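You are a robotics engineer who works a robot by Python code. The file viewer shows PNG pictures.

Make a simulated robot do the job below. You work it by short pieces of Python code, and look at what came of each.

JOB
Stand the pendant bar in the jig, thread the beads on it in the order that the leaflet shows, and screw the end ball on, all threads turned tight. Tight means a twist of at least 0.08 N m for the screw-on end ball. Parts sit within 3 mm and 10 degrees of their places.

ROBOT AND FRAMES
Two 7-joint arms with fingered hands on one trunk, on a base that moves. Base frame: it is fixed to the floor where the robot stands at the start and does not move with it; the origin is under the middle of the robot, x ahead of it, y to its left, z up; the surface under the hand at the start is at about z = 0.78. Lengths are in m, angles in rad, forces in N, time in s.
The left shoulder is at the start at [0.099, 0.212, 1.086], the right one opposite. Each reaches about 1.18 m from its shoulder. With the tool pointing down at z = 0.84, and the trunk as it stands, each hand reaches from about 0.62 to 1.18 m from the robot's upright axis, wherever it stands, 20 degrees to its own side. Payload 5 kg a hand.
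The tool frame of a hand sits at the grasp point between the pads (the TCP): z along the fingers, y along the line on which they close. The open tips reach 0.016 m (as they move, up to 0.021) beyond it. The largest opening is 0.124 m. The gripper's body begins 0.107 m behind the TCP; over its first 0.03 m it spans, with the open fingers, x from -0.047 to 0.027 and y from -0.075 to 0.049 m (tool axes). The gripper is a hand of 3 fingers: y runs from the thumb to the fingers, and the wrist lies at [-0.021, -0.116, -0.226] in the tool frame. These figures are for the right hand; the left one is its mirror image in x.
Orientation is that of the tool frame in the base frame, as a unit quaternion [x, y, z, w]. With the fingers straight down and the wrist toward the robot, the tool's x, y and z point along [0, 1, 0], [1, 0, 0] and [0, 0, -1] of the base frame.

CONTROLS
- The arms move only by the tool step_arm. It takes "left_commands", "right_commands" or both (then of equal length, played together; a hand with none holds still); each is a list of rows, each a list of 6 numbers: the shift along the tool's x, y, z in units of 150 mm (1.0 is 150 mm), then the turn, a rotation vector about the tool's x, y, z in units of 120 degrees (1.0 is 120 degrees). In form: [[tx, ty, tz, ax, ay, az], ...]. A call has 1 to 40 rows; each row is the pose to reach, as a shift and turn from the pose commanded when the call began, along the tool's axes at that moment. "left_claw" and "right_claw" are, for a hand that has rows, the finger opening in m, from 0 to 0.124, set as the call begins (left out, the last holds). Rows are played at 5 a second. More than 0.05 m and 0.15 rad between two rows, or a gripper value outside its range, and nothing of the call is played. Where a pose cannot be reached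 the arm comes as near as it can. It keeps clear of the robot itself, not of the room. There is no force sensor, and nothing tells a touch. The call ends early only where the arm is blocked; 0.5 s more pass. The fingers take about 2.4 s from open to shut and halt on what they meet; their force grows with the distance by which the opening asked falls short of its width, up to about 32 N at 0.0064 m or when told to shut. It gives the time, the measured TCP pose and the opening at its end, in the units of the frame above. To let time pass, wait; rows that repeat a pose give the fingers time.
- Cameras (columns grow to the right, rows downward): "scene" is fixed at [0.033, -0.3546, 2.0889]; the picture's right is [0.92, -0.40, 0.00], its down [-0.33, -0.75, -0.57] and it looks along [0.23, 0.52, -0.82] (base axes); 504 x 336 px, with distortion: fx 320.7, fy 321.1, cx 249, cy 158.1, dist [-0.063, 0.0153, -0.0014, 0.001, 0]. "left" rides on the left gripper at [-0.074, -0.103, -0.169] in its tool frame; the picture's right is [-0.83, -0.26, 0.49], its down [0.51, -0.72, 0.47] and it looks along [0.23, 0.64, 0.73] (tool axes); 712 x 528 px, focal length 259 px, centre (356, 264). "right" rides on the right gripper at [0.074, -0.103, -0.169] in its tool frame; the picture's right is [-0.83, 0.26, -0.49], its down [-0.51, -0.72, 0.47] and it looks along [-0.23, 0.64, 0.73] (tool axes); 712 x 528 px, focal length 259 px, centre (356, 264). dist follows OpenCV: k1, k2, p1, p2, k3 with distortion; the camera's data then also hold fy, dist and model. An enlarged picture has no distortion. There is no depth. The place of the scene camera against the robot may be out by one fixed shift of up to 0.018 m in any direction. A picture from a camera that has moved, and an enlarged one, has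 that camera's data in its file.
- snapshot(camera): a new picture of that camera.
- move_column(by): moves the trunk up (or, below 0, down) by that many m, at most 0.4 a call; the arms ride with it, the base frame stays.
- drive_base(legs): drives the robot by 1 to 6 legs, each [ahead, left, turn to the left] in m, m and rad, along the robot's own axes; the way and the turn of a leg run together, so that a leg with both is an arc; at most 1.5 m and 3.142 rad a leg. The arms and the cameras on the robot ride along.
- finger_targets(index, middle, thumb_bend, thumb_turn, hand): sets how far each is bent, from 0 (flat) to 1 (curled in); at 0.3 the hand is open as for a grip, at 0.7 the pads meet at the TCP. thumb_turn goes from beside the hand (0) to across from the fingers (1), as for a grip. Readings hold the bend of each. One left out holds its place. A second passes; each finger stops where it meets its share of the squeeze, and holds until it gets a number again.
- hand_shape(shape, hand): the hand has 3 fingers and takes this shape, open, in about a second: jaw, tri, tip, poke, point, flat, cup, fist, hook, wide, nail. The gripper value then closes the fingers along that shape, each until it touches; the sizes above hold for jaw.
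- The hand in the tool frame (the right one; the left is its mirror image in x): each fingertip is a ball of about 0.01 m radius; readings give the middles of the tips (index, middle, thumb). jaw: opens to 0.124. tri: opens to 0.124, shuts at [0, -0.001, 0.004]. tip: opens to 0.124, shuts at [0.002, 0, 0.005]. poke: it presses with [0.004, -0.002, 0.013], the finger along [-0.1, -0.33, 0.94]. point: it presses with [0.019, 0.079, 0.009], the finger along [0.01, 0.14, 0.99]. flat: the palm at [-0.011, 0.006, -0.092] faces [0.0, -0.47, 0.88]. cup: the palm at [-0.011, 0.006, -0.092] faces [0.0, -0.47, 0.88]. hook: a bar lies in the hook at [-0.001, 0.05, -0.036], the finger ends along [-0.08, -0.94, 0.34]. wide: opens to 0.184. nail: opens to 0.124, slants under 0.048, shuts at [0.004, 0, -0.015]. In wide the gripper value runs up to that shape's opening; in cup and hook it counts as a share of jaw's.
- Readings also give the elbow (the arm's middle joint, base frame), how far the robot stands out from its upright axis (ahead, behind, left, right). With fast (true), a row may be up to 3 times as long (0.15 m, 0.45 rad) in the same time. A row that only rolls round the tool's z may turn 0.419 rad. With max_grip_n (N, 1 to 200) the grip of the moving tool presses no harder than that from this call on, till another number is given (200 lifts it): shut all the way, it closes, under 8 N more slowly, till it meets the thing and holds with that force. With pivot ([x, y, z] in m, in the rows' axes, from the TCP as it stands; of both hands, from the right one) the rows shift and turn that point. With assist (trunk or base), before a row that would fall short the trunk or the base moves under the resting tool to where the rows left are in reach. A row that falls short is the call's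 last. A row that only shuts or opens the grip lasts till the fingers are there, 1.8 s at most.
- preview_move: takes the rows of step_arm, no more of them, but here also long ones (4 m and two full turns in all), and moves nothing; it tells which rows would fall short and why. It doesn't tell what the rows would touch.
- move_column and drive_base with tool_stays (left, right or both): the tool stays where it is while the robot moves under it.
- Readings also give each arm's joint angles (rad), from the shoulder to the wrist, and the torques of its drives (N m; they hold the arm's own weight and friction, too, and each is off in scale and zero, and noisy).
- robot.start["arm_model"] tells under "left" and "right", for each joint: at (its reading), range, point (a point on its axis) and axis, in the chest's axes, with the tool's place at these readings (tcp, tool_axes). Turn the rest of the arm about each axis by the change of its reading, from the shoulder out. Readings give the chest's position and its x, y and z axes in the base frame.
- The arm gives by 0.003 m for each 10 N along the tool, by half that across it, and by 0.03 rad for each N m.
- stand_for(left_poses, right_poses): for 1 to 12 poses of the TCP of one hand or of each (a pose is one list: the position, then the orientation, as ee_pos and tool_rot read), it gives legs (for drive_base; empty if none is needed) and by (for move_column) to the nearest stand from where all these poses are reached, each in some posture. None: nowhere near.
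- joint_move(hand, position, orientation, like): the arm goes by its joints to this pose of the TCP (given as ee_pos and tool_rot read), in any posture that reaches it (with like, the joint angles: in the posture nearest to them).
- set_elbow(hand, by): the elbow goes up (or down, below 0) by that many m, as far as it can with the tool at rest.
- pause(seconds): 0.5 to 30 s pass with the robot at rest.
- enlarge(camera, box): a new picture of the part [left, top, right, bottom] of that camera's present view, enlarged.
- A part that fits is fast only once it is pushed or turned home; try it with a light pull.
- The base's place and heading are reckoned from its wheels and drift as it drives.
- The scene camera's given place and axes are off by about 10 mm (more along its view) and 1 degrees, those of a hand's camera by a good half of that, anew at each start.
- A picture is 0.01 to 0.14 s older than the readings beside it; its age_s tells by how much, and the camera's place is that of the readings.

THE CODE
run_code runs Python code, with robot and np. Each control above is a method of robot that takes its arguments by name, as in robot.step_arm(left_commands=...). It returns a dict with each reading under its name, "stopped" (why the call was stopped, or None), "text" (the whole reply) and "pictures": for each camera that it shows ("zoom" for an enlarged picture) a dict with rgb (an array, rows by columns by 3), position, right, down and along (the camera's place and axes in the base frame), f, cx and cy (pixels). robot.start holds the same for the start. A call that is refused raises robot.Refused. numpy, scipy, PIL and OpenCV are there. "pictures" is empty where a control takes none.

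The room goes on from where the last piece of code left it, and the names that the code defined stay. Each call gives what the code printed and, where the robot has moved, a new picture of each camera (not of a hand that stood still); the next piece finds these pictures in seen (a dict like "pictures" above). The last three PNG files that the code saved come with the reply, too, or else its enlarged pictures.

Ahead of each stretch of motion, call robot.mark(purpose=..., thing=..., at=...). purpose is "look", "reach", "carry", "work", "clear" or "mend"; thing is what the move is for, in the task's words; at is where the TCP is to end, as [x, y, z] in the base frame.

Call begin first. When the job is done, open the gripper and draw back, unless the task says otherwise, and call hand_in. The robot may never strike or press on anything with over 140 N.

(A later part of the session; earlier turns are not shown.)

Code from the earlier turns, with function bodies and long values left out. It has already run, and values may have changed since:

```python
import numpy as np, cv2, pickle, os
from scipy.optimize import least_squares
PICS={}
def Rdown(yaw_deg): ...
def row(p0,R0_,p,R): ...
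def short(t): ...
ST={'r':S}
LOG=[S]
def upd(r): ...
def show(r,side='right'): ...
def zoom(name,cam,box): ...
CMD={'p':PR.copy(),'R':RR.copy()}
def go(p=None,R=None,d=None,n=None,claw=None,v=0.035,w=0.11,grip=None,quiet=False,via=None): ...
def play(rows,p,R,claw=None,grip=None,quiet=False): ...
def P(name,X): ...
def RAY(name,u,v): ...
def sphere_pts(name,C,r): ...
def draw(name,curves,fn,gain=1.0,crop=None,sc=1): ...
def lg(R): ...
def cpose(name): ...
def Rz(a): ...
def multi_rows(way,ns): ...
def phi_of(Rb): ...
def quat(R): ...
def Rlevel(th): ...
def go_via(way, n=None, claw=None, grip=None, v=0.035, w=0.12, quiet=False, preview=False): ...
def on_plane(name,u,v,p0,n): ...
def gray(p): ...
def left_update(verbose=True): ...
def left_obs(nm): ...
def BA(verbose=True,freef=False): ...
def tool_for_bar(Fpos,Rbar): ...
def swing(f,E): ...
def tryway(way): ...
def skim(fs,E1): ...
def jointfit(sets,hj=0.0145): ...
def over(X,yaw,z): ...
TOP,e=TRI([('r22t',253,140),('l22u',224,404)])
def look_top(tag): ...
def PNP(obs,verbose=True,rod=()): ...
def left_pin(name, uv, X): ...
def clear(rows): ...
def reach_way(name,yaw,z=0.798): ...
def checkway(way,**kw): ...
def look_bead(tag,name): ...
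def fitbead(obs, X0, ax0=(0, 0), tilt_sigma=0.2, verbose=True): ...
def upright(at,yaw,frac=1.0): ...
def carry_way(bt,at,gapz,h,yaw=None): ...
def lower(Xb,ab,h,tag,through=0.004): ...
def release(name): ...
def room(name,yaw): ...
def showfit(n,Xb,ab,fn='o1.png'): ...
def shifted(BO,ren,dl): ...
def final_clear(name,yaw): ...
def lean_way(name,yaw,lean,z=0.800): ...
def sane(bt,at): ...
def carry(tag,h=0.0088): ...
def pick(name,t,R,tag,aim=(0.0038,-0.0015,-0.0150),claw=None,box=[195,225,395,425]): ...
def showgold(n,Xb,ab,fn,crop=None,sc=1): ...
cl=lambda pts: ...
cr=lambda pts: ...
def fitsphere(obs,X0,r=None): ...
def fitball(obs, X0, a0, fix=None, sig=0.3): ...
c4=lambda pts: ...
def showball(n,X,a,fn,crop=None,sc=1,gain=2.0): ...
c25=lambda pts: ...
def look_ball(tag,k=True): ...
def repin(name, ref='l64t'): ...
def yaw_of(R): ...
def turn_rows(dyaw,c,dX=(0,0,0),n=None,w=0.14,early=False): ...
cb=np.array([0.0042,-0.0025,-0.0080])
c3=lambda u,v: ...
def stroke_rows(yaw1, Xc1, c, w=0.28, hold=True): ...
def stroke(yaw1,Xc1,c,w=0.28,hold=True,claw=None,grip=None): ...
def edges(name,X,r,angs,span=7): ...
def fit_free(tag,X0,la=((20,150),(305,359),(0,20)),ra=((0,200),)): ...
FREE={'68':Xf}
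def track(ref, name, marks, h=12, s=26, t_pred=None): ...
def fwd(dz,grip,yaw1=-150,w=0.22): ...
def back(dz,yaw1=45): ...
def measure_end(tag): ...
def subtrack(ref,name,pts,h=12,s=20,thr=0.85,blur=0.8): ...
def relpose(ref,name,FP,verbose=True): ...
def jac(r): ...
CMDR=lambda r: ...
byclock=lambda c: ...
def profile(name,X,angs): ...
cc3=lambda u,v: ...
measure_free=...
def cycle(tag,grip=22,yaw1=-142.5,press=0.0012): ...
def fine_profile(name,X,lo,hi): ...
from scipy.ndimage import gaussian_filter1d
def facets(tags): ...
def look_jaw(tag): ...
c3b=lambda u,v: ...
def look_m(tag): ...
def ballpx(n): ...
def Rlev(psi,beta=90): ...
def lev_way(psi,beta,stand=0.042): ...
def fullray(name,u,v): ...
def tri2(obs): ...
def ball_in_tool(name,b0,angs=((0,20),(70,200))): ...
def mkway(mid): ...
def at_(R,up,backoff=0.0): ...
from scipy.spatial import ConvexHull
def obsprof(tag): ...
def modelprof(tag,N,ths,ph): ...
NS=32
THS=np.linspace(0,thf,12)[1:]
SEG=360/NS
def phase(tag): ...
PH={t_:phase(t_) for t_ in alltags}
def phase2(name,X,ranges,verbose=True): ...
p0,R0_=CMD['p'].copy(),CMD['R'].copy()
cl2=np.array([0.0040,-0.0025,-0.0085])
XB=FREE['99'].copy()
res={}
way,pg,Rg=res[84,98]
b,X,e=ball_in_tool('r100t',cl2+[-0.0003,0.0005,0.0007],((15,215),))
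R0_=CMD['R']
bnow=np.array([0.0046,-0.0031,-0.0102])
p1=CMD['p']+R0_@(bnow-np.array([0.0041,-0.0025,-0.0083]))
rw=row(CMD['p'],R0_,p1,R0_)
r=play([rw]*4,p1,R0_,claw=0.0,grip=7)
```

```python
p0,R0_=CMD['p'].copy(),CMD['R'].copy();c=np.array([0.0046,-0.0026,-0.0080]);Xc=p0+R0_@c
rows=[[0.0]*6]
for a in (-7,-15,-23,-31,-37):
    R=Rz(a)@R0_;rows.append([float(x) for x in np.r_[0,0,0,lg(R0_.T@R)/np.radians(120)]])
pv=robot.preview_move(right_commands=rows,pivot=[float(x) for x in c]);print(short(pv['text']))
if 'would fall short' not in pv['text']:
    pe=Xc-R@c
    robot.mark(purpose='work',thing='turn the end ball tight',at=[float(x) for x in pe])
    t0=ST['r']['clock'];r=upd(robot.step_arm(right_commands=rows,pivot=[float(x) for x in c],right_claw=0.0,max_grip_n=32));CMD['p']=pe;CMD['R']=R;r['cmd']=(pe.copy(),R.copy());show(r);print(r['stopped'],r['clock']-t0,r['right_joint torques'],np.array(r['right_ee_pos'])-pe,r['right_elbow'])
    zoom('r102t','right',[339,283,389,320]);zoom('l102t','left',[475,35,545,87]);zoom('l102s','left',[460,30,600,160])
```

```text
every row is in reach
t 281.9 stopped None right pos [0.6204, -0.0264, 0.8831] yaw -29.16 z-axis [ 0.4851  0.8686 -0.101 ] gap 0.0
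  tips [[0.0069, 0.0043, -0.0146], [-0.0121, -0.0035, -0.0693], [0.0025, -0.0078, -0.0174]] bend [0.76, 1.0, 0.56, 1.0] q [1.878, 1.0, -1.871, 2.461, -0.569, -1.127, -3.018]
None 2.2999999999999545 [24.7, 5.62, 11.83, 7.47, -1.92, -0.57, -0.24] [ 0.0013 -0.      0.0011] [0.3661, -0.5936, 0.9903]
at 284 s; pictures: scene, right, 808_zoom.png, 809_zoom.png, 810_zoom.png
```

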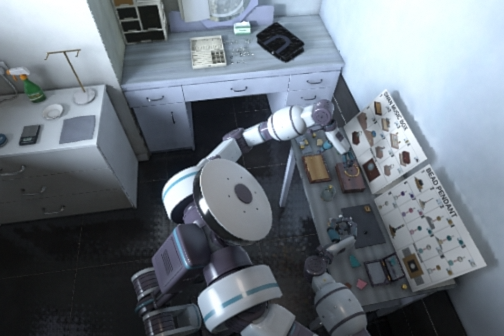

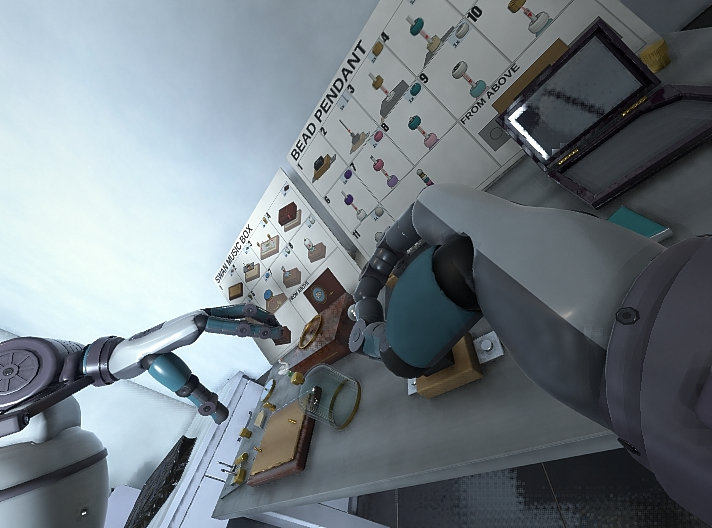

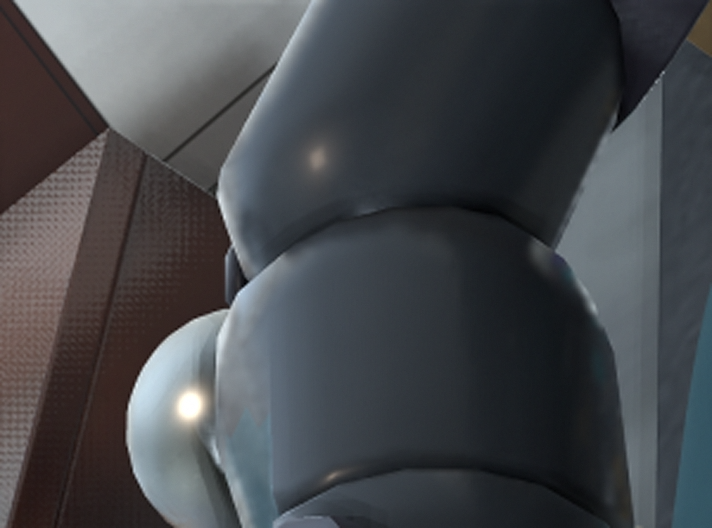

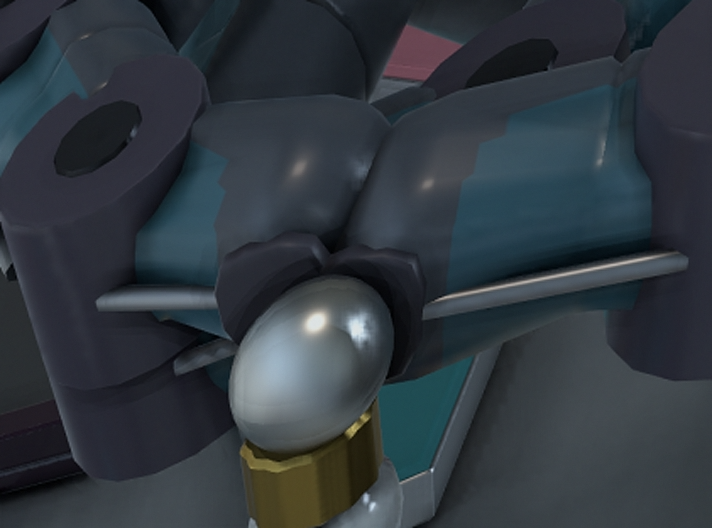

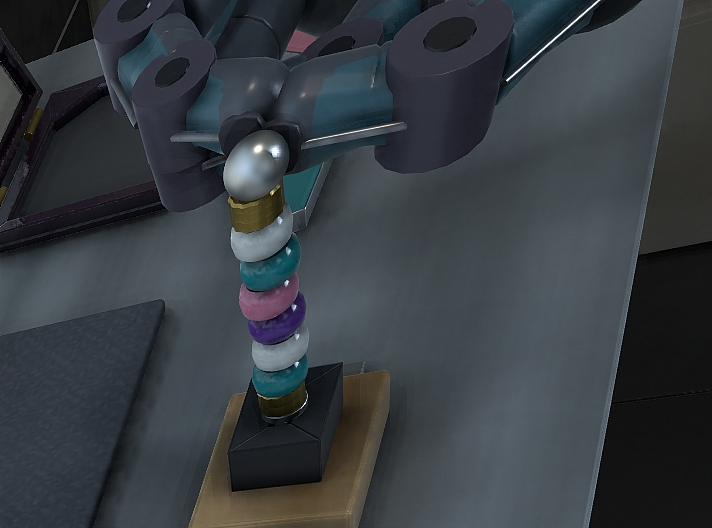

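```python
robot.mark(purpose='mend',thing='end ball slipped out past the nails: open the grip',at=[float(x) for x in CMD['p']])
r=go(n=1,claw=0.019)
zoom('r103t','right',[339,283,389,320]);left_update(False);zoom('l103t','left',[485,42,535,79]);zoom('l103s','left',[460,40,600,160])
b,X103,e=ball_in_tool('r103t',np.array([0.0043,-0.0021,-0.0073]),((15,215),));print('ball in tool',b+[0.0003,-0.0005,-0.0007],e)
draw('r103t',[(sphere_pts('r103t',X103,0.007),(0,255,0))],'o1.png',gain=1.5);draw('l103t',[],'o2.png',gain=1.8);draw('l103s',[],'o3.png',gain=1.8)
```

```text
t 285.7 stopped None right pos [0.6203, -0.0265, 0.883] yaw -29.16 z-axis [ 0.4851  0.8686 -0.101 ] gap 0.0179
  tips [[0.0045, 0.0194, -0.0148], [-0.0123, -0.0037, -0.0574], [0.0022, -0.0208, -0.0172]] bend [0.73, 0.93, 0.5, 1.0] q [1.878, 1.002, -1.871, 2.461, -0.569, -1.126, -3.016]
  cmd [ 0.6191 -0.0264  0.882 ] meas-cmd [ 0.0012 -0.0001  0.001 ]
ball in tool [ 0.0031 -0.0029 -0.0076] 0.31657615130807787
at 286 s; pictures: scene, right, o1.png, o2.png, o3.png
```

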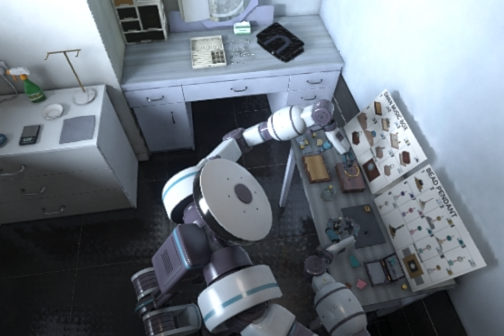

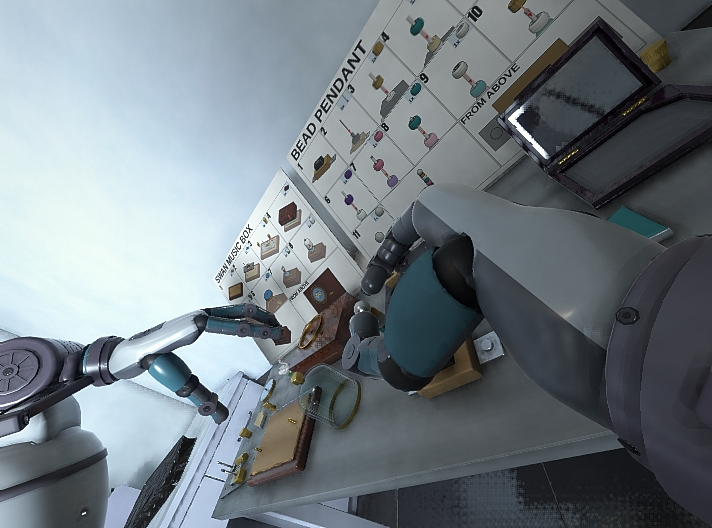

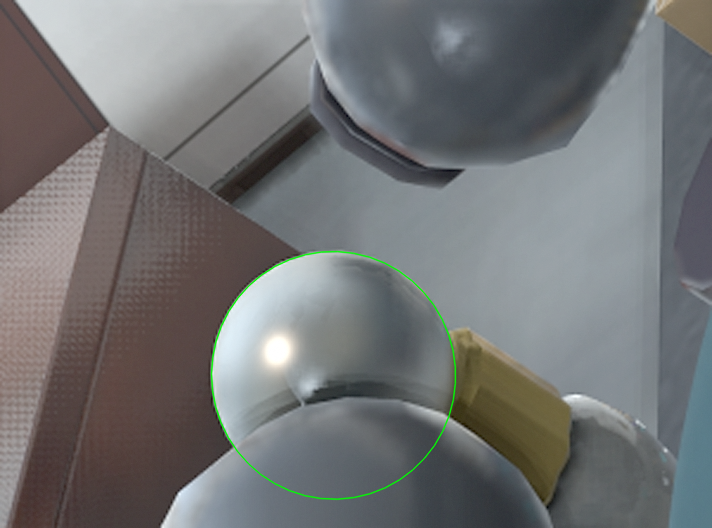

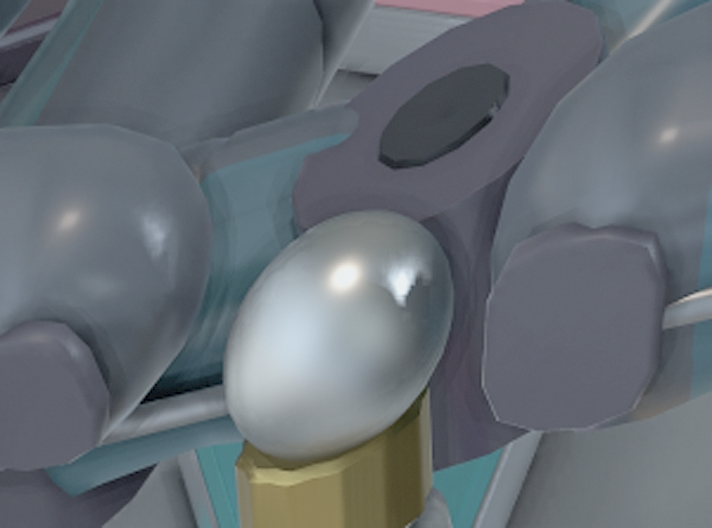

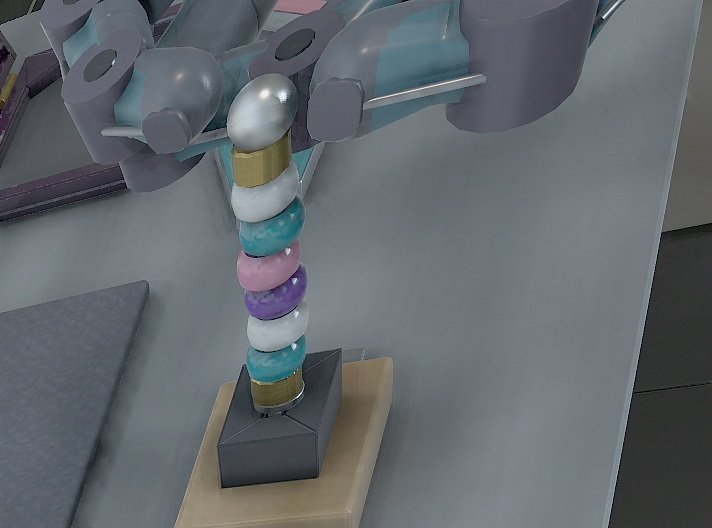

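```python
def left_center(n):
    X=TOP+[0.0002,-0.0003,-0.001]
    for it in range(3):
        e=edges(n,X,0.007,((0,200),(330,359)),12 if it==0 else 4)
        def res(x):
            C=np.array([x[0],TOP[1]-0.0003,x[1]]);return [(np.linalg.norm(np.cross(C-RAY(n,*q)[0],RAY(n,*q)[1]))-0.007)*15000 for q in e]
        s=least_squares(res,[X[0],X[2]],x_scale=1e-3,loss='cauchy',f_scale=0.6);X=np.array([s.x[0],TOP[1]-0.0003,s.x[1]])
    return X
def phase3(name,X,ranges):
    obs=[];G=np.arange(0,SEG,0.375);gs=[]
    for lo,hi in ranges:
        pr=fine_profile(name,X,lo,hi);g=np.arange(lo+1,hi-1,0.5);y=np.interp(g,pr[:,0],gaussian_filter1d(pr[:,1],1.5));obs.append(y-np.polyval(np.polyfit(g,y,2),g));gs.append(g)
    ob=np.concatenate(obs);M=[]
    for ph in G:
        az=np.radians(ph)+2*np.pi*np.arange(NS)/NS;V=0.007*np.array([[np.sin(t_)*np.cos(a),np.sin(t_)*np.sin(a),np.cos(t_)] for t_ in THS for a in az])
        eq=ConvexHull(P(name,X+V)-P(name,X)).equations;cs=P(name,sphere_pts(name,X,0.007));az2=np.linspace(0,2*np.pi,400);t_,_=cpose(name);dd=(X-t_)/np.linalg.norm(X-t_);a1=np.cross(dd,[0,0,1.]);a1/=np.linalg.norm(a1);a2=np.cross(dd,a1)
        eq0=ConvexHull(P(name,X+0.007*(np.outer(np.cos(az2),a1)+np.outer(np.sin(az2),a2)))-P(name,X)).equations;out=[]
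        for g in gs:
            d=np.c_[np.cos(np.radians(g)),-np.sin(np.radians(g))];rr=[]
            for E in (eq,eq0):
                den=d@E[:,:2].T;rr.append(np.where(den>1e-6,-E[:,2]/np.maximum(den,1e-6),1e9).min(1))
            y=gaussian_filter1d(rr[0]-rr[1],2.0);out.append(y-np.polyval(np.polyfit(g,y,2),g))
        M.append(np.concatenate(out))
    M=np.array(M);Mm=M.mean(0);w=1/(1+(np.abs(ob-Mm)/0.8)**2)
    sc=np.array([np.sum(w*(ob-Mm)*(m-Mm))/np.sqrt(np.sum(w*(m-Mm)**2)*np.sum(w*(ob-Mm)**2)) for m in M])
    return G[sc.argmax()],sc.max()
for tag in ('80','82','84','86','87','90','91','93','94','99','103'):
    n='l%st'%tag;X=left_center(n)
    print(tag,[ '%.1f (%.2f)'%phase3(n,X,rg) for rg in (((305,350),),((0,30),(100,140)),((305,350),(0,30),(100,140)),((170,230),))])
for n,b0 in (('r95t',(0.0021,-0.0009,-0.0063)),('r100t',(0.0043,-0.0027,-0.0098)),('r103t',(0.0028,-0.0024,-0.0069))):
    b,X,e=ball_in_tool(n,np.array(b0),((15,215),));print(n,['%.1f (%.2f)'%phase3(n,X,rg) for rg in (((100,150),),((150,205),),((100,205),),((25,60),))])
```

```text
80 ['4.9 (0.31)', '10.9 (0.14)', '10.5 (0.05)', '5.6 (0.43)']
82 ['5.2 (0.22)', '7.1 (0.42)', '6.4 (0.29)', '10.9 (0.16)']
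84 ['5.6 (0.66)', '9.4 (0.13)', '5.2 (0.12)', '4.1 (0.28)']
86 ['6.4 (0.40)', '4.9 (0.17)', '5.6 (0.20)', '4.9 (0.08)']
87 ['6.4 (0.62)', '4.5 (0.12)', '5.2 (0.18)', '4.1 (0.32)']
90 ['6.4 (0.46)', '2.6 (0.25)', '5.2 (0.13)', '3.0 (0.41)']
91 ['6.4 (0.28)', '3.8 (0.23)', '3.8 (0.19)', '1.9 (0.37)']
93 ['5.6 (0.38)', '4.5 (0.32)', '5.2 (0.32)', '1.1 (0.24)']
94 ['6.0 (0.51)', '3.4 (0.49)', '5.2 (0.30)', '3.0 (0.42)']
99 ['7.1 (0.34)', '6.4 (0.29)', '7.1 (0.29)', '6.4 (0.24)']
103 ['4.9 (0.72)', '1.5 (0.18)', '2.2 (0.16)', '8.2 (0.47)']
r95t ['2.6 (0.21)', '3.8 (0.69)', '10.5 (0.23)', '1.9 (0.18)']
r100t ['7.5 (0.60)', '10.1 (0.28)', '8.2 (0.38)', '10.9 (0.29)']
r103t ['5.6 (0.63)', '5.6 (0.19)', '6.4 (0.42)', '3.4 (0.51)']
at 286 s; pictures: none, as the robot has not moved
```

```python
XC=TOP+np.array([-0.0005,0.0008,-0.0020]);R1=Rdown(45);p1=XC-R1@cb
cands={}
for nm,mids in (('f',[(Rlev(68,83),0.020),(Rlev(104,78),0.028),(Rlev(104,45),0.028),(Rlev(115,18),0.028)]),('g',[(Rlev(68,83),0.020),(Rlev(108,80),0.028),(Rlev(108,45),0.028),(Rlev(118,18),0.028)]),('h',[(Rlev(68,83),0.020),(Rlev(98,80),0.028),(Rlev(100,45),0.028),(Rlev(115,18),0.028)])):
    way=[(at_(R,u),R,1.5) for R,u in mids]+[(p1+[0,0,0.024],R1),(p1,R1,2.2)]
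    pv,rows=go_via(way,preview=True,w=0.135);print(nm,len(rows),short(pv['text'])[:300],clear(rows)[:,0].round());cands[nm]=(way,'would fall short' not in pv['text'])
```

```text
f 22 every row is in reach [ 3.  3.  7.  8. 10. 12. 13. 13. 14. 15. 16. 17. 17. 18. 18. 18. 17. 16. 15. 10.  4.  1.]
g 22 every row is in reach [ 3.  3.  7.  8. 10. 11. 12. 13. 14. 15. 16. 16. 17. 18. 18. 19. 18. 16. 15. 10.  4.  1.]
h 21 right hand would fall short: row 10, 11, 12, 13, 14, 15, 16, 17, 18, 19, 20, 21 (row 10: joint 3, 7 at its end (1 is at the shoulder); short by 0.002 m and 0.052 rad; another posture of the arm reaches the last pose; with assist the robot looks for a place from which the rows are in reach) [ 3.  3.  7.  9. 11. 12. 13. 14. 15. 16. 16. 17. 18. 18. 18. 18. 16. 15. 11.  4.  1.]
at 286 s; pictures: scene
```

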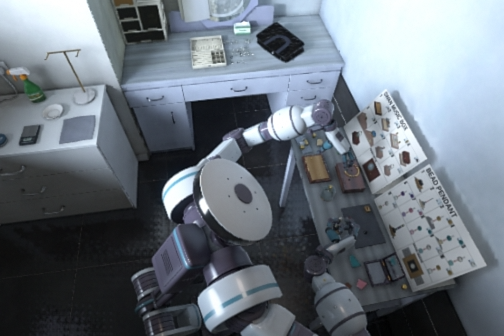

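```python
way=cands['g'][0]
robot.mark(purpose='reach',thing='end ball (upright nail grip)',at=[float(x) for x in p1])
r=go_via(way,w=0.135);CMD['yaw']=45.0
if not r['stopped'] and np.linalg.norm(np.array(r['right_ee_pos'])-p1)<0.004:
    measure_free('104');PH['104']=phase('104');print('phase',PH['99'],PH['104'])
```

```text
t 290.9 stopped None right pos [0.6178, -0.0339, 0.88] yaw 44.82 z-axis [-0.0022  0.0052 -1.    ] gap 0.0181
  tips [[0.0045, 0.0194, -0.0148], [-0.0123, -0.0037, -0.0574], [0.0022, -0.0208, -0.0172]] bend [0.72, 0.93, 0.5, 1.0] q [2.079, 0.871, -1.412, 2.255, -1.962, 1.138, -2.482]
  cmd [ 0.6177 -0.0325  0.8794] meas-cmd [ 0.0001 -0.0014  0.0006]
r104k 21 pts med res 0.13 [ 0.0006 -0.0002 -0.0015  0.0077  0.0075 -0.0025] | left pin px [-0.6651 -3.2465]
n 134 med res 0.16 ball-TOP mm [ 0.1  -0.23 -0.97]
in tool [ 0.0033 -0.0021 -0.0082]
104 [0, 2, 3] [[5.5, 27.0], [5.0, 4.0], [2.4, -1.3]]
phase (np.float64(8.25), np.float64(0.8897659662625561)) (np.float64(5.625), np.float64(0.8933735335682454))
at 291 s; pictures: scene, right, 824_zoom.png, 825_zoom.png, 826_zoom.png
```

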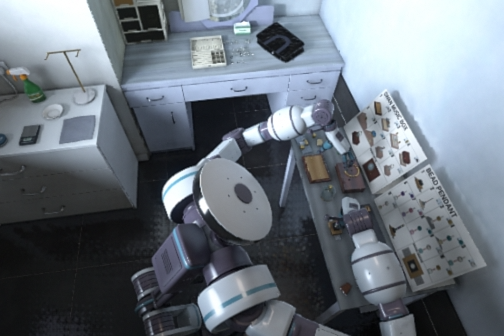

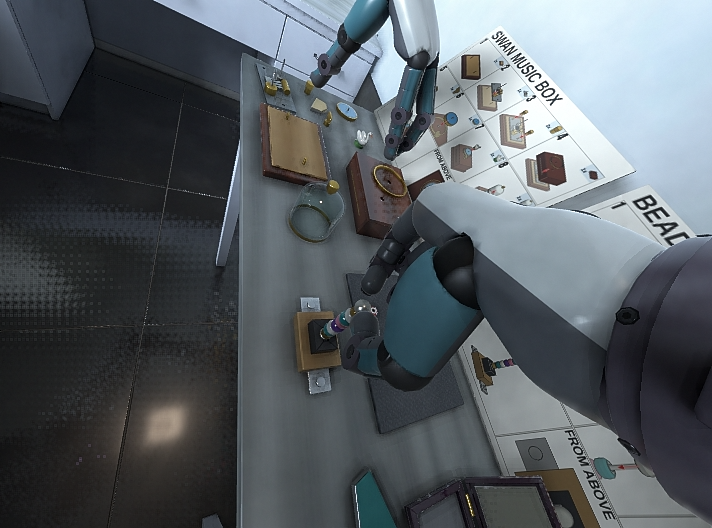

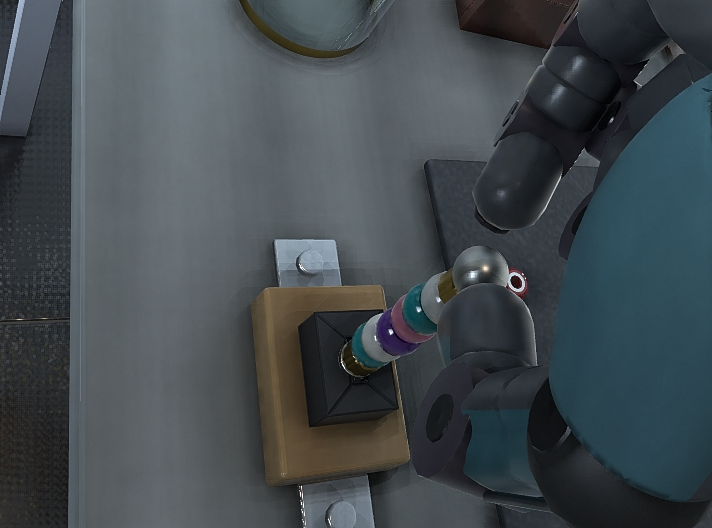

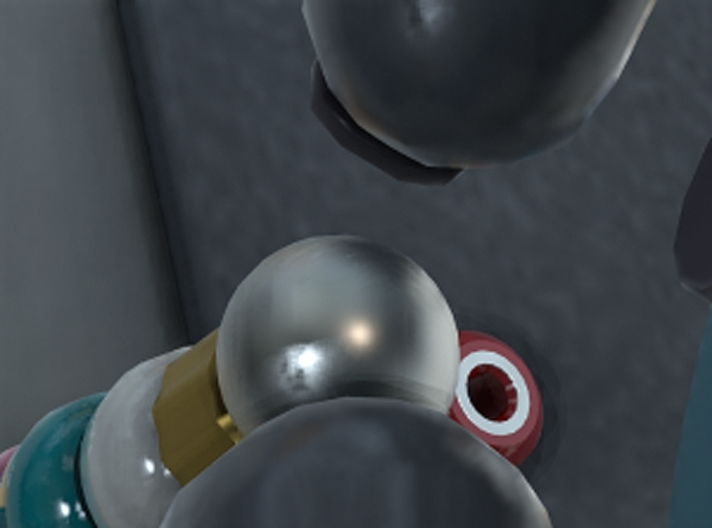

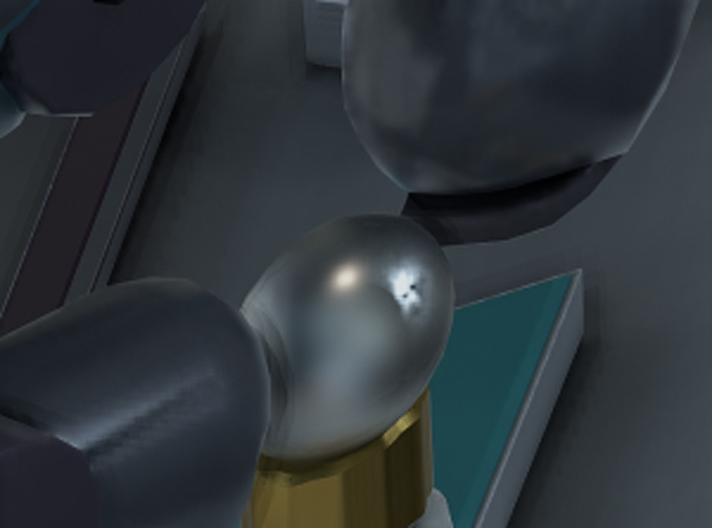

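```python
zoom('l104j','left',[495,105,545,142])
XC=TOP+np.array([-0.0005,0.0008,-0.0030])
robot.mark(purpose='work',thing='turn the end ball tight',at=[float(x) for x in XC-Rdown(-23)@cb])
t0=ST['r']['clock'];r=stroke(-23,XC,cb,w=0.42,claw=0.0,grip=10);print(r['clock']-t0)
zoom('r105t','right',[339,283,389,320]);zoom('l105t','left',[485,42,535,79]);zoom('l105j','left',[495,105,545,142])
```

```text
t 292.8 stopped None right pos [0.6133, -0.0367, 0.8794] yaw -23.26 z-axis [ 0.004   0.0122 -0.9999] gap 0.0047
  tips [[0.0063, 0.0105, -0.0152], [-0.0116, -0.0034, -0.0688], [0.001, -0.0146, -0.0163]] bend [0.75, 1.0, 0.5, 1.0] q [2.203, 0.609, -1.539, 2.29, -2.135, 1.883, -1.152]
  rows 5 cmd [ 0.6136 -0.0361  0.8784] meas-cmd [-0.0003 -0.0006  0.001 ] torques [35.22, 2.28, 13.37, -0.76, -1.37, -0.19, -0.12]
1.900000000000034
at 293 s; pictures: scene, right, 831_zoom.png, 832_zoom.png, 833_zoom.png
```

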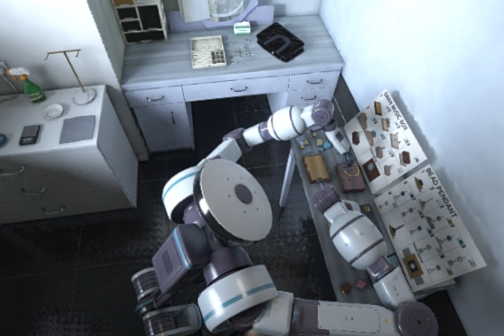

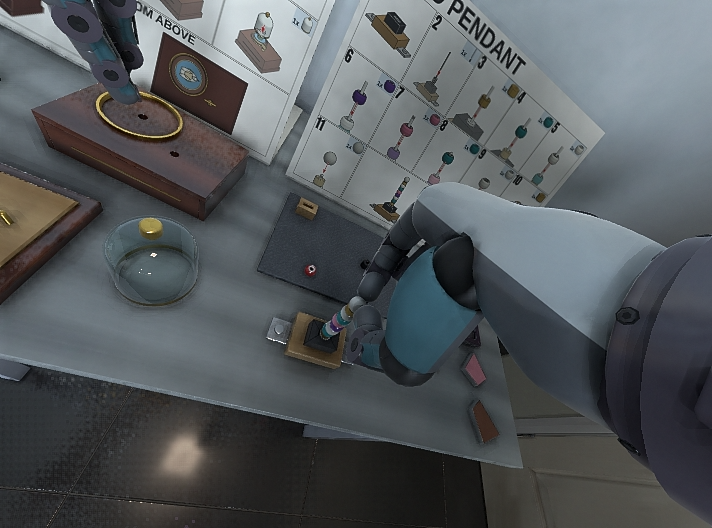

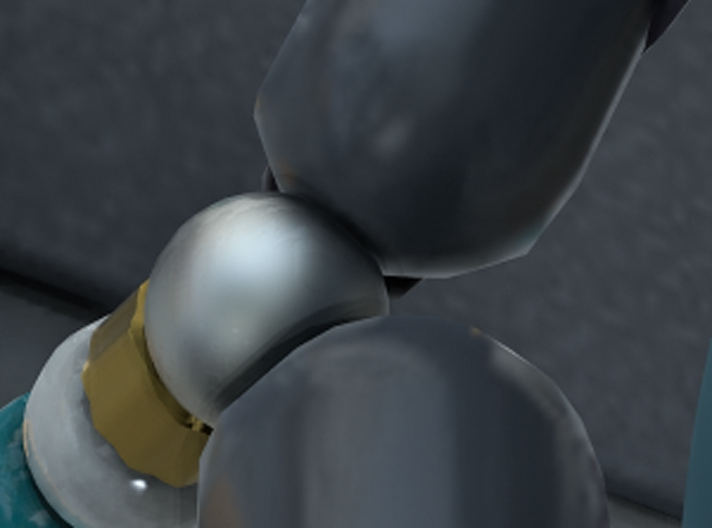

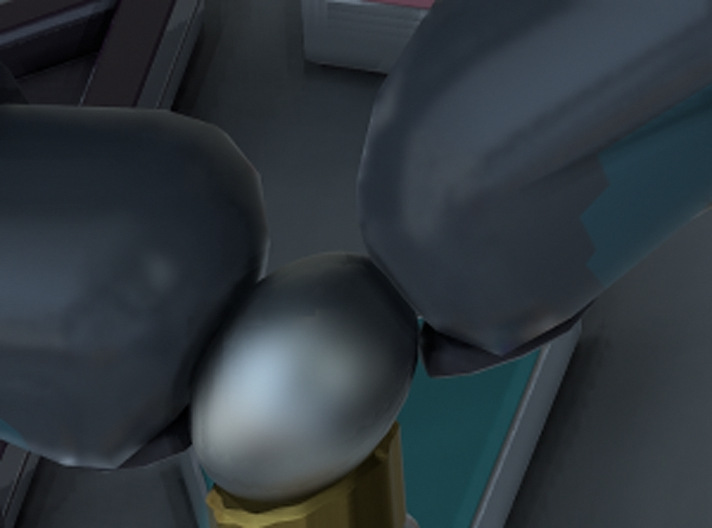

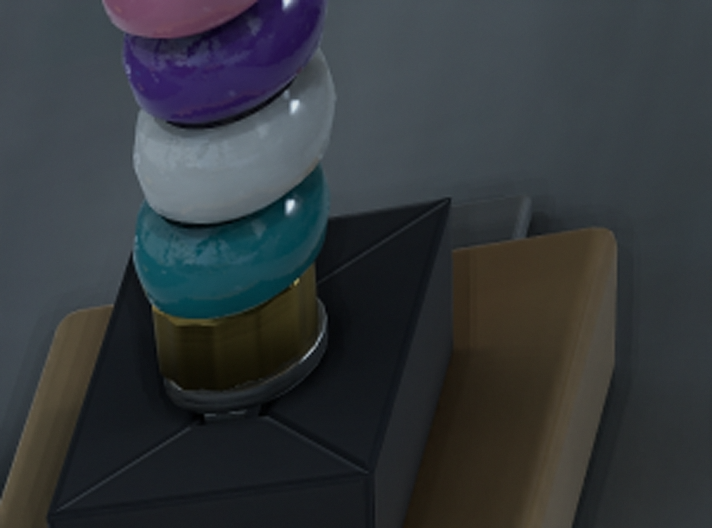

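```python
import inspect
print(list(PICS)[-40:])
from PIL import Image
ims=[Image.fromarray(PICS[k]['rgb']) for k in ['r105t','l105t']]
W=sum(i.width for i in ims);H=max(i.height for i in ims)
o=Image.new('RGB',(W,H));x=0
for i in ims: o.paste(i,(x,0));x+=i.width
o.save('cur.png')
for i,r in enumerate(LOG):
    if i>len(LOG)-62:
        print(i,r['clock'],r['right_shape'],r['right_finger_gap'],r['right_bend'],r['right_fingertips'][0],r['right_fingertips'][2],np.round(r['right_ee_pos'],4),r['right_joint torques'][4:])
```

```text
058, 0.0114, -0.015] [0.0033, -0.0152, -0.0171] [ 0.7004 -0.1295  0.7804] [-0.96, -0.42, -0.1]
81 129.8 nail 0.0066 [0.74, 0.99, 0.5, 1.0] [0.0058, 0.0114, -0.015] [0.0032, -0.0147, -0.0171] [ 0.6999 -0.1294  0.7976] [-1.38, -0.43, -0.07]
82 132.3 nail 0.0051 [0.75, 1.0, 0.5, 1.0] [0.007, 0.0109, -0.0151] [0.0028, -0.0145, -0.0159] [ 0.6141 -0.0349  0.8897] [-1.45, -0.65, -0.01]
83 133.5 nail 0.0051 [0.75, 1.0, 0.5, 1.0] [0.007, 0.0109, -0.0151] [0.0028, -0.0145, -0.0159] [ 0.6172 -0.0344  0.8756] [-1.38, -0.79, 0.01]
84 134.9 nail 0.025 [0.72, 0.93, 0.5, 1.0] [0.0036, 0.0215, -0.0142] [0.0028, -0.0228, -0.0154] [ 0.6172 -0.0344  0.8758] [-1.35, -0.69, -0.05]
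85 136.9 nail 0.0248 [0.72, 0.93, 0.5, 1.0] [0.0036, 0.0215, -0.0142] [0.0028, -0.0228, -0.0154] [ 0.6741 -0.1     0.8007] [-1.19, -1.03, -0.08]
86 137.9 nail 0.0248 [0.72, 0.93, 0.5, 1.0] [0.0036, 0.0215, -0.0142] [0.0028, -0.0228, -0.0154] [ 0.6734 -0.1016  0.7843] [-1.28, -1.02, 0.01]
87 139.4 nail 0.0051 [0.74, 0.96, 0.5, 1.0] [0.0062, 0.0114, -0.0137] [0.0027, -0.0151, -0.0155] [ 0.6733 -0.1016  0.7847] [-0.9, -0.86, -0.07]
88 140.4 nail 0.0047 [0.74, 0.99, 0.5, 1.0] [0.0062, 0.0114, -0.0137] [0.0027, -0.0151, -0.0155] [ 0.6719 -0.1011  0.7998] [-1.14, -1.03, -0.05]
89 142.3 nail 0.0047 [0.74, 0.99, 0.5, 1.0] [0.0062, 0.0114, -0.0137] [0.0027, -0.0151, -0.0155] [ 0.636  -0.0545  0.9143] [-0.95, -1.71, -0.09]
90 144.2 nail 0.0047 [0.74, 0.99, 0.5, 1.0] [0.0062, 0.0114, -0.0137] [0.0027, -0.0151, -0.0155] [ 0.6177 -0.0352  0.8891] [-1.21, -0.84, 0.0]
91 145.3 nail 0.0047 [0.74, 0.99, 0.5, 1.0] [0.0062, 0.0114, -0.0137] [0.0027, -0.0151, -0.0155] [ 0.6175 -0.0352  0.8847] [-1.33, -0.82, -0.02]
92 147.8 nail 0.0052 [0.74, 0.99, 0.5, 1.0] [0.0062, 0.0114, -0.0137] [0.0027, -0.0151, -0.0155] [ 0.6127 -0.0363  0.8828] [-0.98, 0.64, -0.02]
93 151.2 nail 0.0044 [0.75, 0.97, 0.5, 1.0] [0.0062, 0.0114, -0.0137] [0.0027, -0.0151, -0.0155] [ 0.6087 -0.0298  0.8819] [0.09, 0.5, -0.08]
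94 155.7 nail 0.018 [0.72, 0.93, 0.5, 1.0] [0.0046, 0.0191, -0.0139] [0.0029, -0.0207, -0.0155] [ 0.618  -0.0342  0.8822] [-0.68, -1.39, -0.05]
95 160.8 nail 0.005 [0.74, 1.0, 0.5, 1.0] [0.0054, 0.0112, -0.0137] [0.0024, -0.0154, -0.0155] [ 0.6093 -0.0302  0.8804] [0.49, 0.91, 0.02]
96 165.0 nail 0.0179 [0.73, 0.93, 0.5, 1.0] [0.005, 0.0195, -0.0139] [0.0035, -0.0198, -0.0158] [ 0.6189 -0.0347  0.8805] [-0.68, -1.37, -0.08]
97 169.7 nail 0.0041 [0.74, 1.0, 0.5, 1.0] [0.0059, 0.0114, -0.0144] [0.0031, -0.0149, -0.0165] [ 0.6086 -0.0298  0.8818] [0.45, 0.64, -0.02]
98 174.1 nail 0.0178 [0.72, 0.93, 0.5, 1.0] [0.0048, 0.0192, -0.0139] [0.0031, -0.021, -0.0162] [ 0.6184 -0.0332  0.8818] [-0.54, -1.51, -0.21]
99 179.0 nail 0.0048 [0.74, 1.0, 0.5, 1.0] [0.0058, 0.0117, -0.0147] [0.0023, -0.0152, -0.016] [ 0.609  -0.0298  0.8808] [0.4, 0.36, -0.07]
100 183.3 nail 0.0185 [0.72, 0.93, 0.5, 1.0] [0.0052, 0.0201, -0.0138] [0.0032, -0.0197, -0.0163] [ 0.6193 -0.033   0.8799] [-0.75, -1.45, -0.02]
101 187.3 nail 0.0037 [0.74, 1.0, 0.5, 1.0] [0.0067, 0.0122, -0.0138] [0.0028, -0.0152, -0.0164] [ 0.6123 -0.0377  0.8805] [-0.77, 0.24, -0.04]
102 189.0 nail 0.0034 [0.74, 1.0, 0.5, 1.0] [0.0053, 0.0117, -0.0133] [0.0035, -0.0141, -0.017] [ 0.6092 -0.0336  0.8813] [-0.18, 0.37, -0.13]
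103 194.7 nail 0.0387 [0.68, 0.93, 0.5, 1.0] [0.0042, 0.0303, -0.0143] [0.0028, -0.0311, -0.0162] [ 0.6354 -0.1173  0.955 ] [-1.46, -0.81, -0.04]
104 196.9 nail 0.018 [0.72, 0.93, 0.5, 1.0] [0.0048, 0.0192, -0.0147] [0.0035, -0.0197, -0.0169] [ 0.6185 -0.033   0.8804] [-0.73, -1.4, 0.02]
105 201.7 nail 0.0042 [0.75, 1.0, 0.5, 1.0] [0.0071, 0.012, -0.0142] [0.0031, -0.015, -0.0153] [ 0.6081 -0.0305  0.8797] [-0.03, 0.3, -0.07]
106 206.0 nail 0.019 [0.72, 0.93, 0.5, 1.0] [0.0045, 0.0189, -0.0145] [0.0017, -0.0202, -0.0159] [ 0.6189 -0.0338  0.8808] [-0.86, -1.35, -0.07]
107 210.9 nail 0.0034 [0.75, 1.0, 0.5, 1.0] [0.0057, 0.0111, -0.0141] [0.0034, -0.0149, -0.0157] [ 0.6105 -0.0311  0.8819] [0.71, -0.22, -0.38]
108 215.0 nail 0.0189 [0.72, 0.93, 0.5, 1.0] [0.005, 0.0195, -0.014] [0.0033, -0.02, -0.017] [ 0.6177 -0.0329  0.8811] [-0.81, -1.41, -0.02]
109 219.5 nail 0.0034 [0.75, 1.0, 0.5, 1.0] [0.0063, 0.0109, -0.0146] [0.0008, -0.0146, -0.016] [ 0.6085 -0.0313  0.8798] [-0.01, 0.45, 0.02]
110 223.5 nail 0.0189 [0.72, 0.93, 0.5, 1.0] [0.0048, 0.0199, -0.0145] [0.0022, -0.02, -0.0162] [ 0.618  -0.0337  0.8801] [-0.67, -1.34, -0.05]
111 228.2 nail 0.0002 [0.76, 1.0, 0.55, 1.0] [0.0067, 0.005, -0.0159] [-0.0012, -0.0067, -0.0195] [ 0.6053 -0.0281  0.8819] [-2.74, 0.98, 0.35]
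112 234.6 nail 0.019 [0.72, 0.93, 0.5, 1.0] [0.0053, 0.0192, -0.0142] [0.0028, -0.0199, -0.0161] [ 0.6192 -0.0333  0.8805] [-0.69, -1.35, -0.02]
113 235.5 jaw 0.1176 [0.31, 0.35, 0.32, 0.97] [0.008, 0.0702, 0.0044] [0.001, -0.0703, 0.0031] [ 0.6195 -0.0336  0.8804] [-0.75, -1.39, -0.01]
114 236.6 jaw 0.0742 [0.46, 0.47, 0.45, 0.99] [0.0088, 0.0465, 0.0048] [0.0005, -0.047, 0.0039] [ 0.609  -0.0272  0.8931] [-0.7, -1.47, -0.05]
115 239.6 jaw 0.0028 [0.72, 0.69, 0.68, 1.0] [0.0079, 0.0002, 0.002] [0.001, -0.0114, 0.0017] [ 0.6098 -0.0276  0.8939] [-0.71, -1.27, -0.04]
116 242.3 jaw 0.0002 [0.73, 0.71, 0.71, 1.0] [0.0075, -0.0058, 0.0013] [-0.0051, -0.005, 0.001] [ 0.6148 -0.0241  0.8957] [-2.48, 1.31, 0.01]
117 244.1 jaw 0.0002 [0.72, 0.71, 0.72, 1.0] [0.0084, -0.0021, 0.002] [-0.0039, -0.0009, 0.0009] [ 0.6091 -0.0277  0.9154] [-1.3, 0.19, 0.03]
118 245.4 fingers 0.0486 [0.53, 0.6, 0.6, 1.0] [0.0084, 0.0354, 0.0055] [-0.0021, -0.0256, 0.0036] [ 0.6089 -0.0276  0.9155] [-1.44, 0.11, -0.06]
119 246.6 fingers 0.0527 [0.5, 0.6, 0.6, 1.0] [0.0091, 0.0413, 0.0042] [-0.0021, -0.0256, 0.0036] [ 0.6177 -0.0252  0.8927] [-1.48, 0.09, 0.04]
120 247.8 fingers 0.0336 [0.5, 0.72, 0.72, 1.0] [0.0091, 0.0413, 0.0042] [0.0012, -0.0072, 0.0034] [ 0.6155 -0.0247  0.8931] [-2.68, 1.01, 0.06]
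121 248.7 tri 0.1178 [0.31, 0.31, 0.33, 0.97] [0.0119, 0.0708, 0.0047] [0.0012, -0.069, 0.0028] [ 0.6166 -0.0255  0.893 ] [-1.51, 0.22, 0.04]
122 251.3 tri 0.0246 [0.62, 0.62, 0.62, 1.0] [0.0127, 0.0219, 0.0053] [-0.0001, -0.0235, 0.0045] [ 0.6167 -0.0255  0.8929] [-1.31, 0.15, 0.01]
123 255.0 tri 0.0258 [0.62, 0.61, 0.62, 1.0] [0.0122, 0.0229, 0.0056] [-0.0004, -0.0241, 0.0038] [ 0.623  -0.0624  0.8921] [-0.07, -2.24, -0.22]
124 255.9 nail 0.1105 [0.31, 0.91, 0.34, 0.97] [0.0006, 0.0699, 0.0046] [0.0001, -0.0695, 0.0027] [ 0.6238 -0.0624  0.8916] [-0.08, -2.28, -0.28]
125 261.4 nail 0.0308 [0.72, 0.93, 0.5, 1.0] [0.0042, 0.022, -0.0135] [0.0015, -0.0264, -0.0164] [ 0.6139 -0.0267  0.8824] [-0.24, -2.29, -0.22]
126 262.8 nail 0.0055 [0.75, 0.93, 0.5, 1.0] [0.0068, 0.0112, -0.0148] [0.0026, -0.0163, -0.0171] [ 0.614  -0.0248  0.8813] [-0.1, -2.47, -0.23]
127 263.6 nail 0.0009 [0.76, 0.99, 0.5, 1.0] [0.0067, 0.0063, -0.016] [0.0031, -0.0125, -0.0182] [ 0.6156 -0.0239  0.8827] [-0.45, -0.81, -0.47]
128 266.4 nail 0.0002 [0.76, 1.0, 0.5, 1.0] [0.007, 0.0071, -0.0151] [0.0021, -0.0119, -0.0175] [ 0.6203 -0.0272  0.8847] [0.28, -0.46, -0.69]
129 273.8 nail 0.0198 [0.73, 0.93, 0.5, 1.0] [0.005, 0.0195, -0.0138] [0.0032, -0.0196, -0.0156] [ 0.6184 -0.0351  0.879 ] [-0.82, -1.46, 0.01]
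130 278.4 nail 0.0198 [0.73, 0.93, 0.5, 1.0] [0.005, 0.0195, -0.0138] [0.0032, -0.0196, -0.0156] [ 0.6157 -0.0224  0.8816] [-0.25, -1.27, -0.19]
131 279.6 nail 0.0055 [0.74, 0.95, 0.5, 1.0] [0.0063, 0.0117, -0.0131] [0.0024, -0.0148, -0.0171] [ 0.6161 -0.0249  0.8824] [-0.18, -1.38, -0.21]
132 281.9 nail 0.0 [0.76, 1.0, 0.56, 1.0] [0.0069, 0.0043, -0.0146] [0.0025, -0.0078, -0.0174] [ 0.6204 -0.0264  0.8831] [-1.92, -0.57, -0.24]
133 285.7 nail 0.0179 [0.73, 0.93, 0.5, 1.0] [0.0045, 0.0194, -0.0148] [0.0022, -0.0208, -0.0172] [ 0.6203 -0.0265  0.883 ] [-1.96, -0.75, -0.24]
134 290.9 nail 0.0181 [0.72, 0.93, 0.5, 1.0] [0.0045, 0.0194, -0.0148] [0.0022, -0.0208, -0.0172] [ 0.6178 -0.0339  0.88  ] [-0.8, -1.57, 0.02]
135 292.8 nail 0.0047 [0.75, 1.0, 0.5, 1.0] [0.0063, 0.0105, -0.0152] [0.001, -0.0146, -0.0163] [ 0.6133 -0.0367  0.8794] [-1.37, -0.19, -0.12]
at 293 s; pictures: cur.png
```

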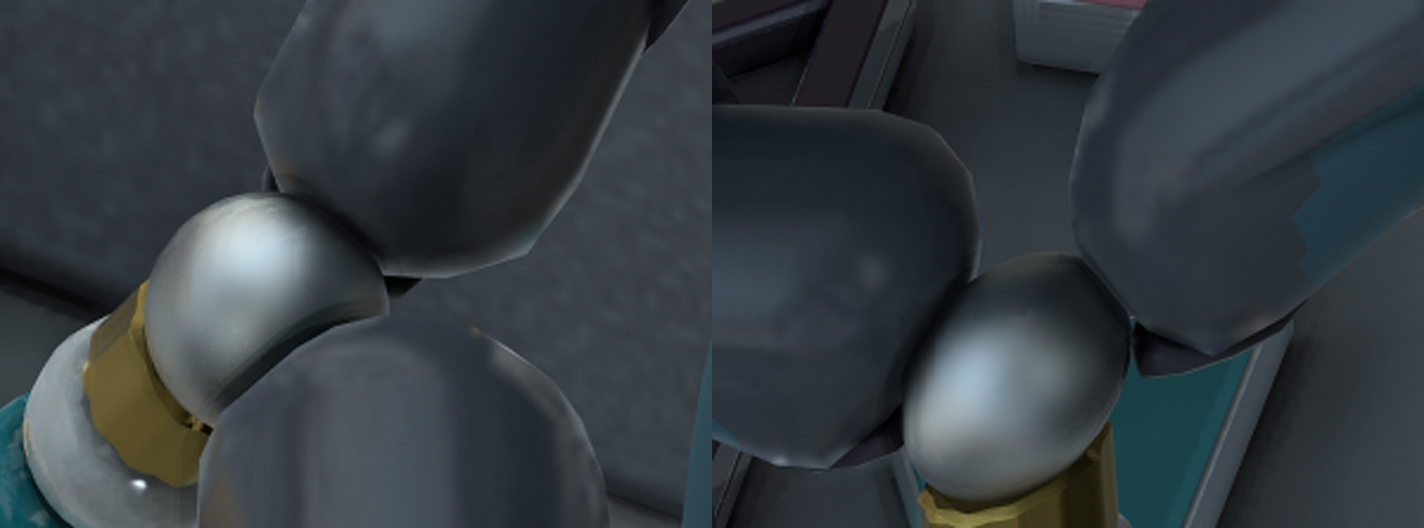

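```python
print(list(PICS)[-75:])
for i in range(111,136):
    r=LOG[i]
    print(i,r['right_shape'],r['right_finger_gap'],r['right_bend'],(np.array(r['right_fingertips'])*1000).round(1).tolist(),r['right_joint torques'][3:])
```

```text
['l86et', 'lt112', 'r86k', 'r86t', 'l86t', 'l86s', 'l86j', 'lt114', 'r87k', 'r87t', 'l87t', 'lt115', 'r88k', 'r88t', 'l88t', 'lt116', 'r89k', 'r89t', 'l89t', 'l89s', 'l89t2', 'lt117', 'r90k', 'l90t', 'l90s', 'lt119', 'r91k', 'r91t', 'l91t', 'r92k', 'r92t', 'l92t', 'lt122', 'r93k', 'r93t', 'l93t', 'l93s', 'lbox', 'lt124', 'l94t', 'r94k', 'r95t', 'l95t', 'r95k', 'r96t', 'l96t', 'r97t', 'l97t', 'l97s', 'r98t', 'l98t', 'l98s', 'lt129', 'r99k', 'r99t', 'l99t', 'r100t', 'l100t', 'r101t', 'l101t', 'r102t', 'l102t', 'l102s', 'r103t', 'lt133', 'l103t', 'l103s', 'lt134', 'r104k', 'r104t', 'l104t', 'l104j', 'r105t', 'l105t', 'l105j']
111 nail 0.0002 [0.76, 1.0, 0.55, 1.0] [[6.7, 5.0, -15.9], [-12.6, -3.4, -70.8], [-1.2, -6.7, -19.5]] [-8.86, -2.74, 0.98, 0.35]
112 nail 0.019 [0.72, 0.93, 0.5, 1.0] [[5.3, 19.2, -14.2], [-13.2, -4.6, -56.6], [2.8, -19.9, -16.1]] [-2.88, -0.69, -1.35, -0.02]
113 jaw 0.1176 [0.31, 0.35, 0.32, 0.97] [[8.0, 70.2, 4.4], [-16.0, 64.4, 4.3], [1.0, -70.3, 3.1]] [-2.42, -0.75, -1.39, -0.01]
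114 jaw 0.0742 [0.46, 0.47, 0.45, 0.99] [[8.8, 46.5, 4.8], [-15.7, 46.2, 4.9], [0.5, -47.0, 3.9]] [-3.3, -0.7, -1.47, -0.05]
115 jaw 0.0028 [0.72, 0.69, 0.68, 1.0] [[7.9, 0.2, 2.0], [-15.6, 11.1, 4.9], [1.0, -11.4, 1.7]] [-3.25, -0.71, -1.27, -0.04]
116 jaw 0.0002 [0.73, 0.71, 0.71, 1.0] [[7.5, -5.8, 1.3], [-15.8, 4.5, 3.7], [-5.1, -5.0, 1.0]] [-6.12, -2.48, 1.31, 0.01]
117 jaw 0.0002 [0.72, 0.71, 0.72, 1.0] [[8.4, -2.1, 2.0], [-14.8, 4.7, 3.8], [-3.9, -0.9, 0.9]] [-4.25, -1.3, 0.19, 0.03]
118 fingers 0.0486 [0.53, 0.6, 0.6, 1.0] [[8.4, 35.4, 5.5], [-14.8, 24.6, 5.3], [-2.1, -25.6, 3.6]] [-4.27, -1.44, 0.11, -0.06]
119 fingers 0.0527 [0.5, 0.6, 0.6, 1.0] [[9.1, 41.3, 4.2], [-14.8, 24.6, 5.3], [-2.1, -25.6, 3.6]] [-3.71, -1.48, 0.09, 0.04]
120 fingers 0.0336 [0.5, 0.72, 0.72, 1.0] [[9.1, 41.3, 4.2], [-15.7, 2.9, 1.4], [1.2, -7.2, 3.4]] [-6.32, -2.68, 1.01, 0.06]
121 tri 0.1178 [0.31, 0.31, 0.33, 0.97] [[11.9, 70.8, 4.7], [-12.8, 71.4, 4.0], [1.2, -69.0, 2.8]] [-3.26, -1.51, 0.22, 0.04]
122 tri 0.0246 [0.62, 0.62, 0.62, 1.0] [[12.7, 21.9, 5.3], [-12.7, 22.6, 4.5], [-0.1, -23.5, 4.5]] [-3.59, -1.31, 0.15, 0.01]
123 tri 0.0258 [0.62, 0.61, 0.62, 1.0] [[12.2, 22.9, 5.6], [-13.6, 23.4, 4.8], [-0.4, -24.1, 3.8]] [1.6, -0.07, -2.24, -0.22]
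124 nail 0.1105 [0.31, 0.91, 0.34, 0.97] [[0.6, 69.9, 4.6], [-13.0, -5.9, -53.2], [0.1, -69.5, 2.7]] [1.53, -0.08, -2.28, -0.28]
125 nail 0.0308 [0.72, 0.93, 0.5, 1.0] [[4.2, 22.0, -13.5], [-13.6, -4.2, -57.0], [1.5, -26.4, -16.4]] [3.75, -0.24, -2.29, -0.22]
126 nail 0.0055 [0.75, 0.93, 0.5, 1.0] [[6.8, 11.2, -14.8], [-12.2, -5.0, -58.6], [2.6, -16.3, -17.1]] [3.24, -0.1, -2.47, -0.23]
127 nail 0.0009 [0.76, 0.99, 0.5, 1.0] [[6.7, 6.3, -16.0], [-12.7, -3.8, -69.5], [3.1, -12.5, -18.2]] [2.49, -0.45, -0.81, -0.47]
128 nail 0.0002 [0.76, 1.0, 0.5, 1.0] [[7.0, 7.1, -15.1], [-12.1, -2.7, -70.5], [2.1, -11.9, -17.5]] [3.65, 0.28, -0.46, -0.69]
129 nail 0.0198 [0.73, 0.93, 0.5, 1.0] [[5.0, 19.5, -13.8], [-12.8, -4.1, -57.2], [3.2, -19.6, -15.6]] [-2.29, -0.82, -1.46, 0.01]
130 nail 0.0198 [0.73, 0.93, 0.5, 1.0] [[5.0, 19.5, -13.8], [-12.8, -4.1, -57.2], [3.2, -19.6, -15.6]] [7.55, -0.25, -1.27, -0.19]
131 nail 0.0055 [0.74, 0.95, 0.5, 1.0] [[6.3, 11.7, -13.1], [-11.9, -3.5, -61.3], [2.4, -14.8, -17.1]] [7.39, -0.18, -1.38, -0.21]
132 nail 0.0 [0.76, 1.0, 0.56, 1.0] [[6.9, 4.3, -14.6], [-12.1, -3.5, -69.3], [2.5, -7.8, -17.4]] [7.47, -1.92, -0.57, -0.24]
133 nail 0.0179 [0.73, 0.93, 0.5, 1.0] [[4.5, 19.4, -14.8], [-12.3, -3.7, -57.4], [2.2, -20.8, -17.2]] [7.54, -1.96, -0.75, -0.24]
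134 nail 0.0181 [0.72, 0.93, 0.5, 1.0] [[4.5, 19.4, -14.8], [-12.3, -3.7, -57.4], [2.2, -20.8, -17.2]] [0.58, -0.8, -1.57, 0.02]
135 nail 0.0047 [0.75, 1.0, 0.5, 1.0] [[6.3, 10.5, -15.2], [-11.6, -3.4, -68.8], [1.0, -14.6, -16.3]] [-0.76, -1.37, -0.19, -0.12]
at 293 s; pictures: none, as the robot has not moved
```

```python
from PIL import ImageDraw
def sheet(keys,fn,cols=3,sc=0.75):
    ims=[]
    for k in keys:
        im=Image.fromarray(np.clip(255*(PICS[k]['rgb']/255.)**0.7,0,255).astype(np.uint8)).resize((int(712*sc),int(528*sc)))
        ImageDraw.Draw(im).text((5,5),k+' log%d'%PICS[k].get('k',-1),fill=(255,255,0));ims.append(im)
    w,h=ims[0].size;o=Image.new('RGB',(w*cols,h*((len(ims)+cols-1)//cols)))
    for i,im in enumerate(ims): o.paste(im,(w*(i%cols),h*(i//cols)))
    o.save(fn)
sheet(['r87t','l87t','r88t','l88t','r89t','l89t','r91t','l91t','r92t','l92t','r93t','l93t'],'s1.png',cols=4,sc=0.6)
sheet(['r95t','l95t','r96t','l96t','r97t','l97t','r98t','l98t','r101t','l101t','r102t','l102t'],'s2.png',cols=4,sc=0.6)
sheet(['r104t','l104t','r105t','l105t'],'s3.png',cols=2,sc=1.0)
```

```text
at 293 s; pictures: s1.png, s2.png, s3.png
```

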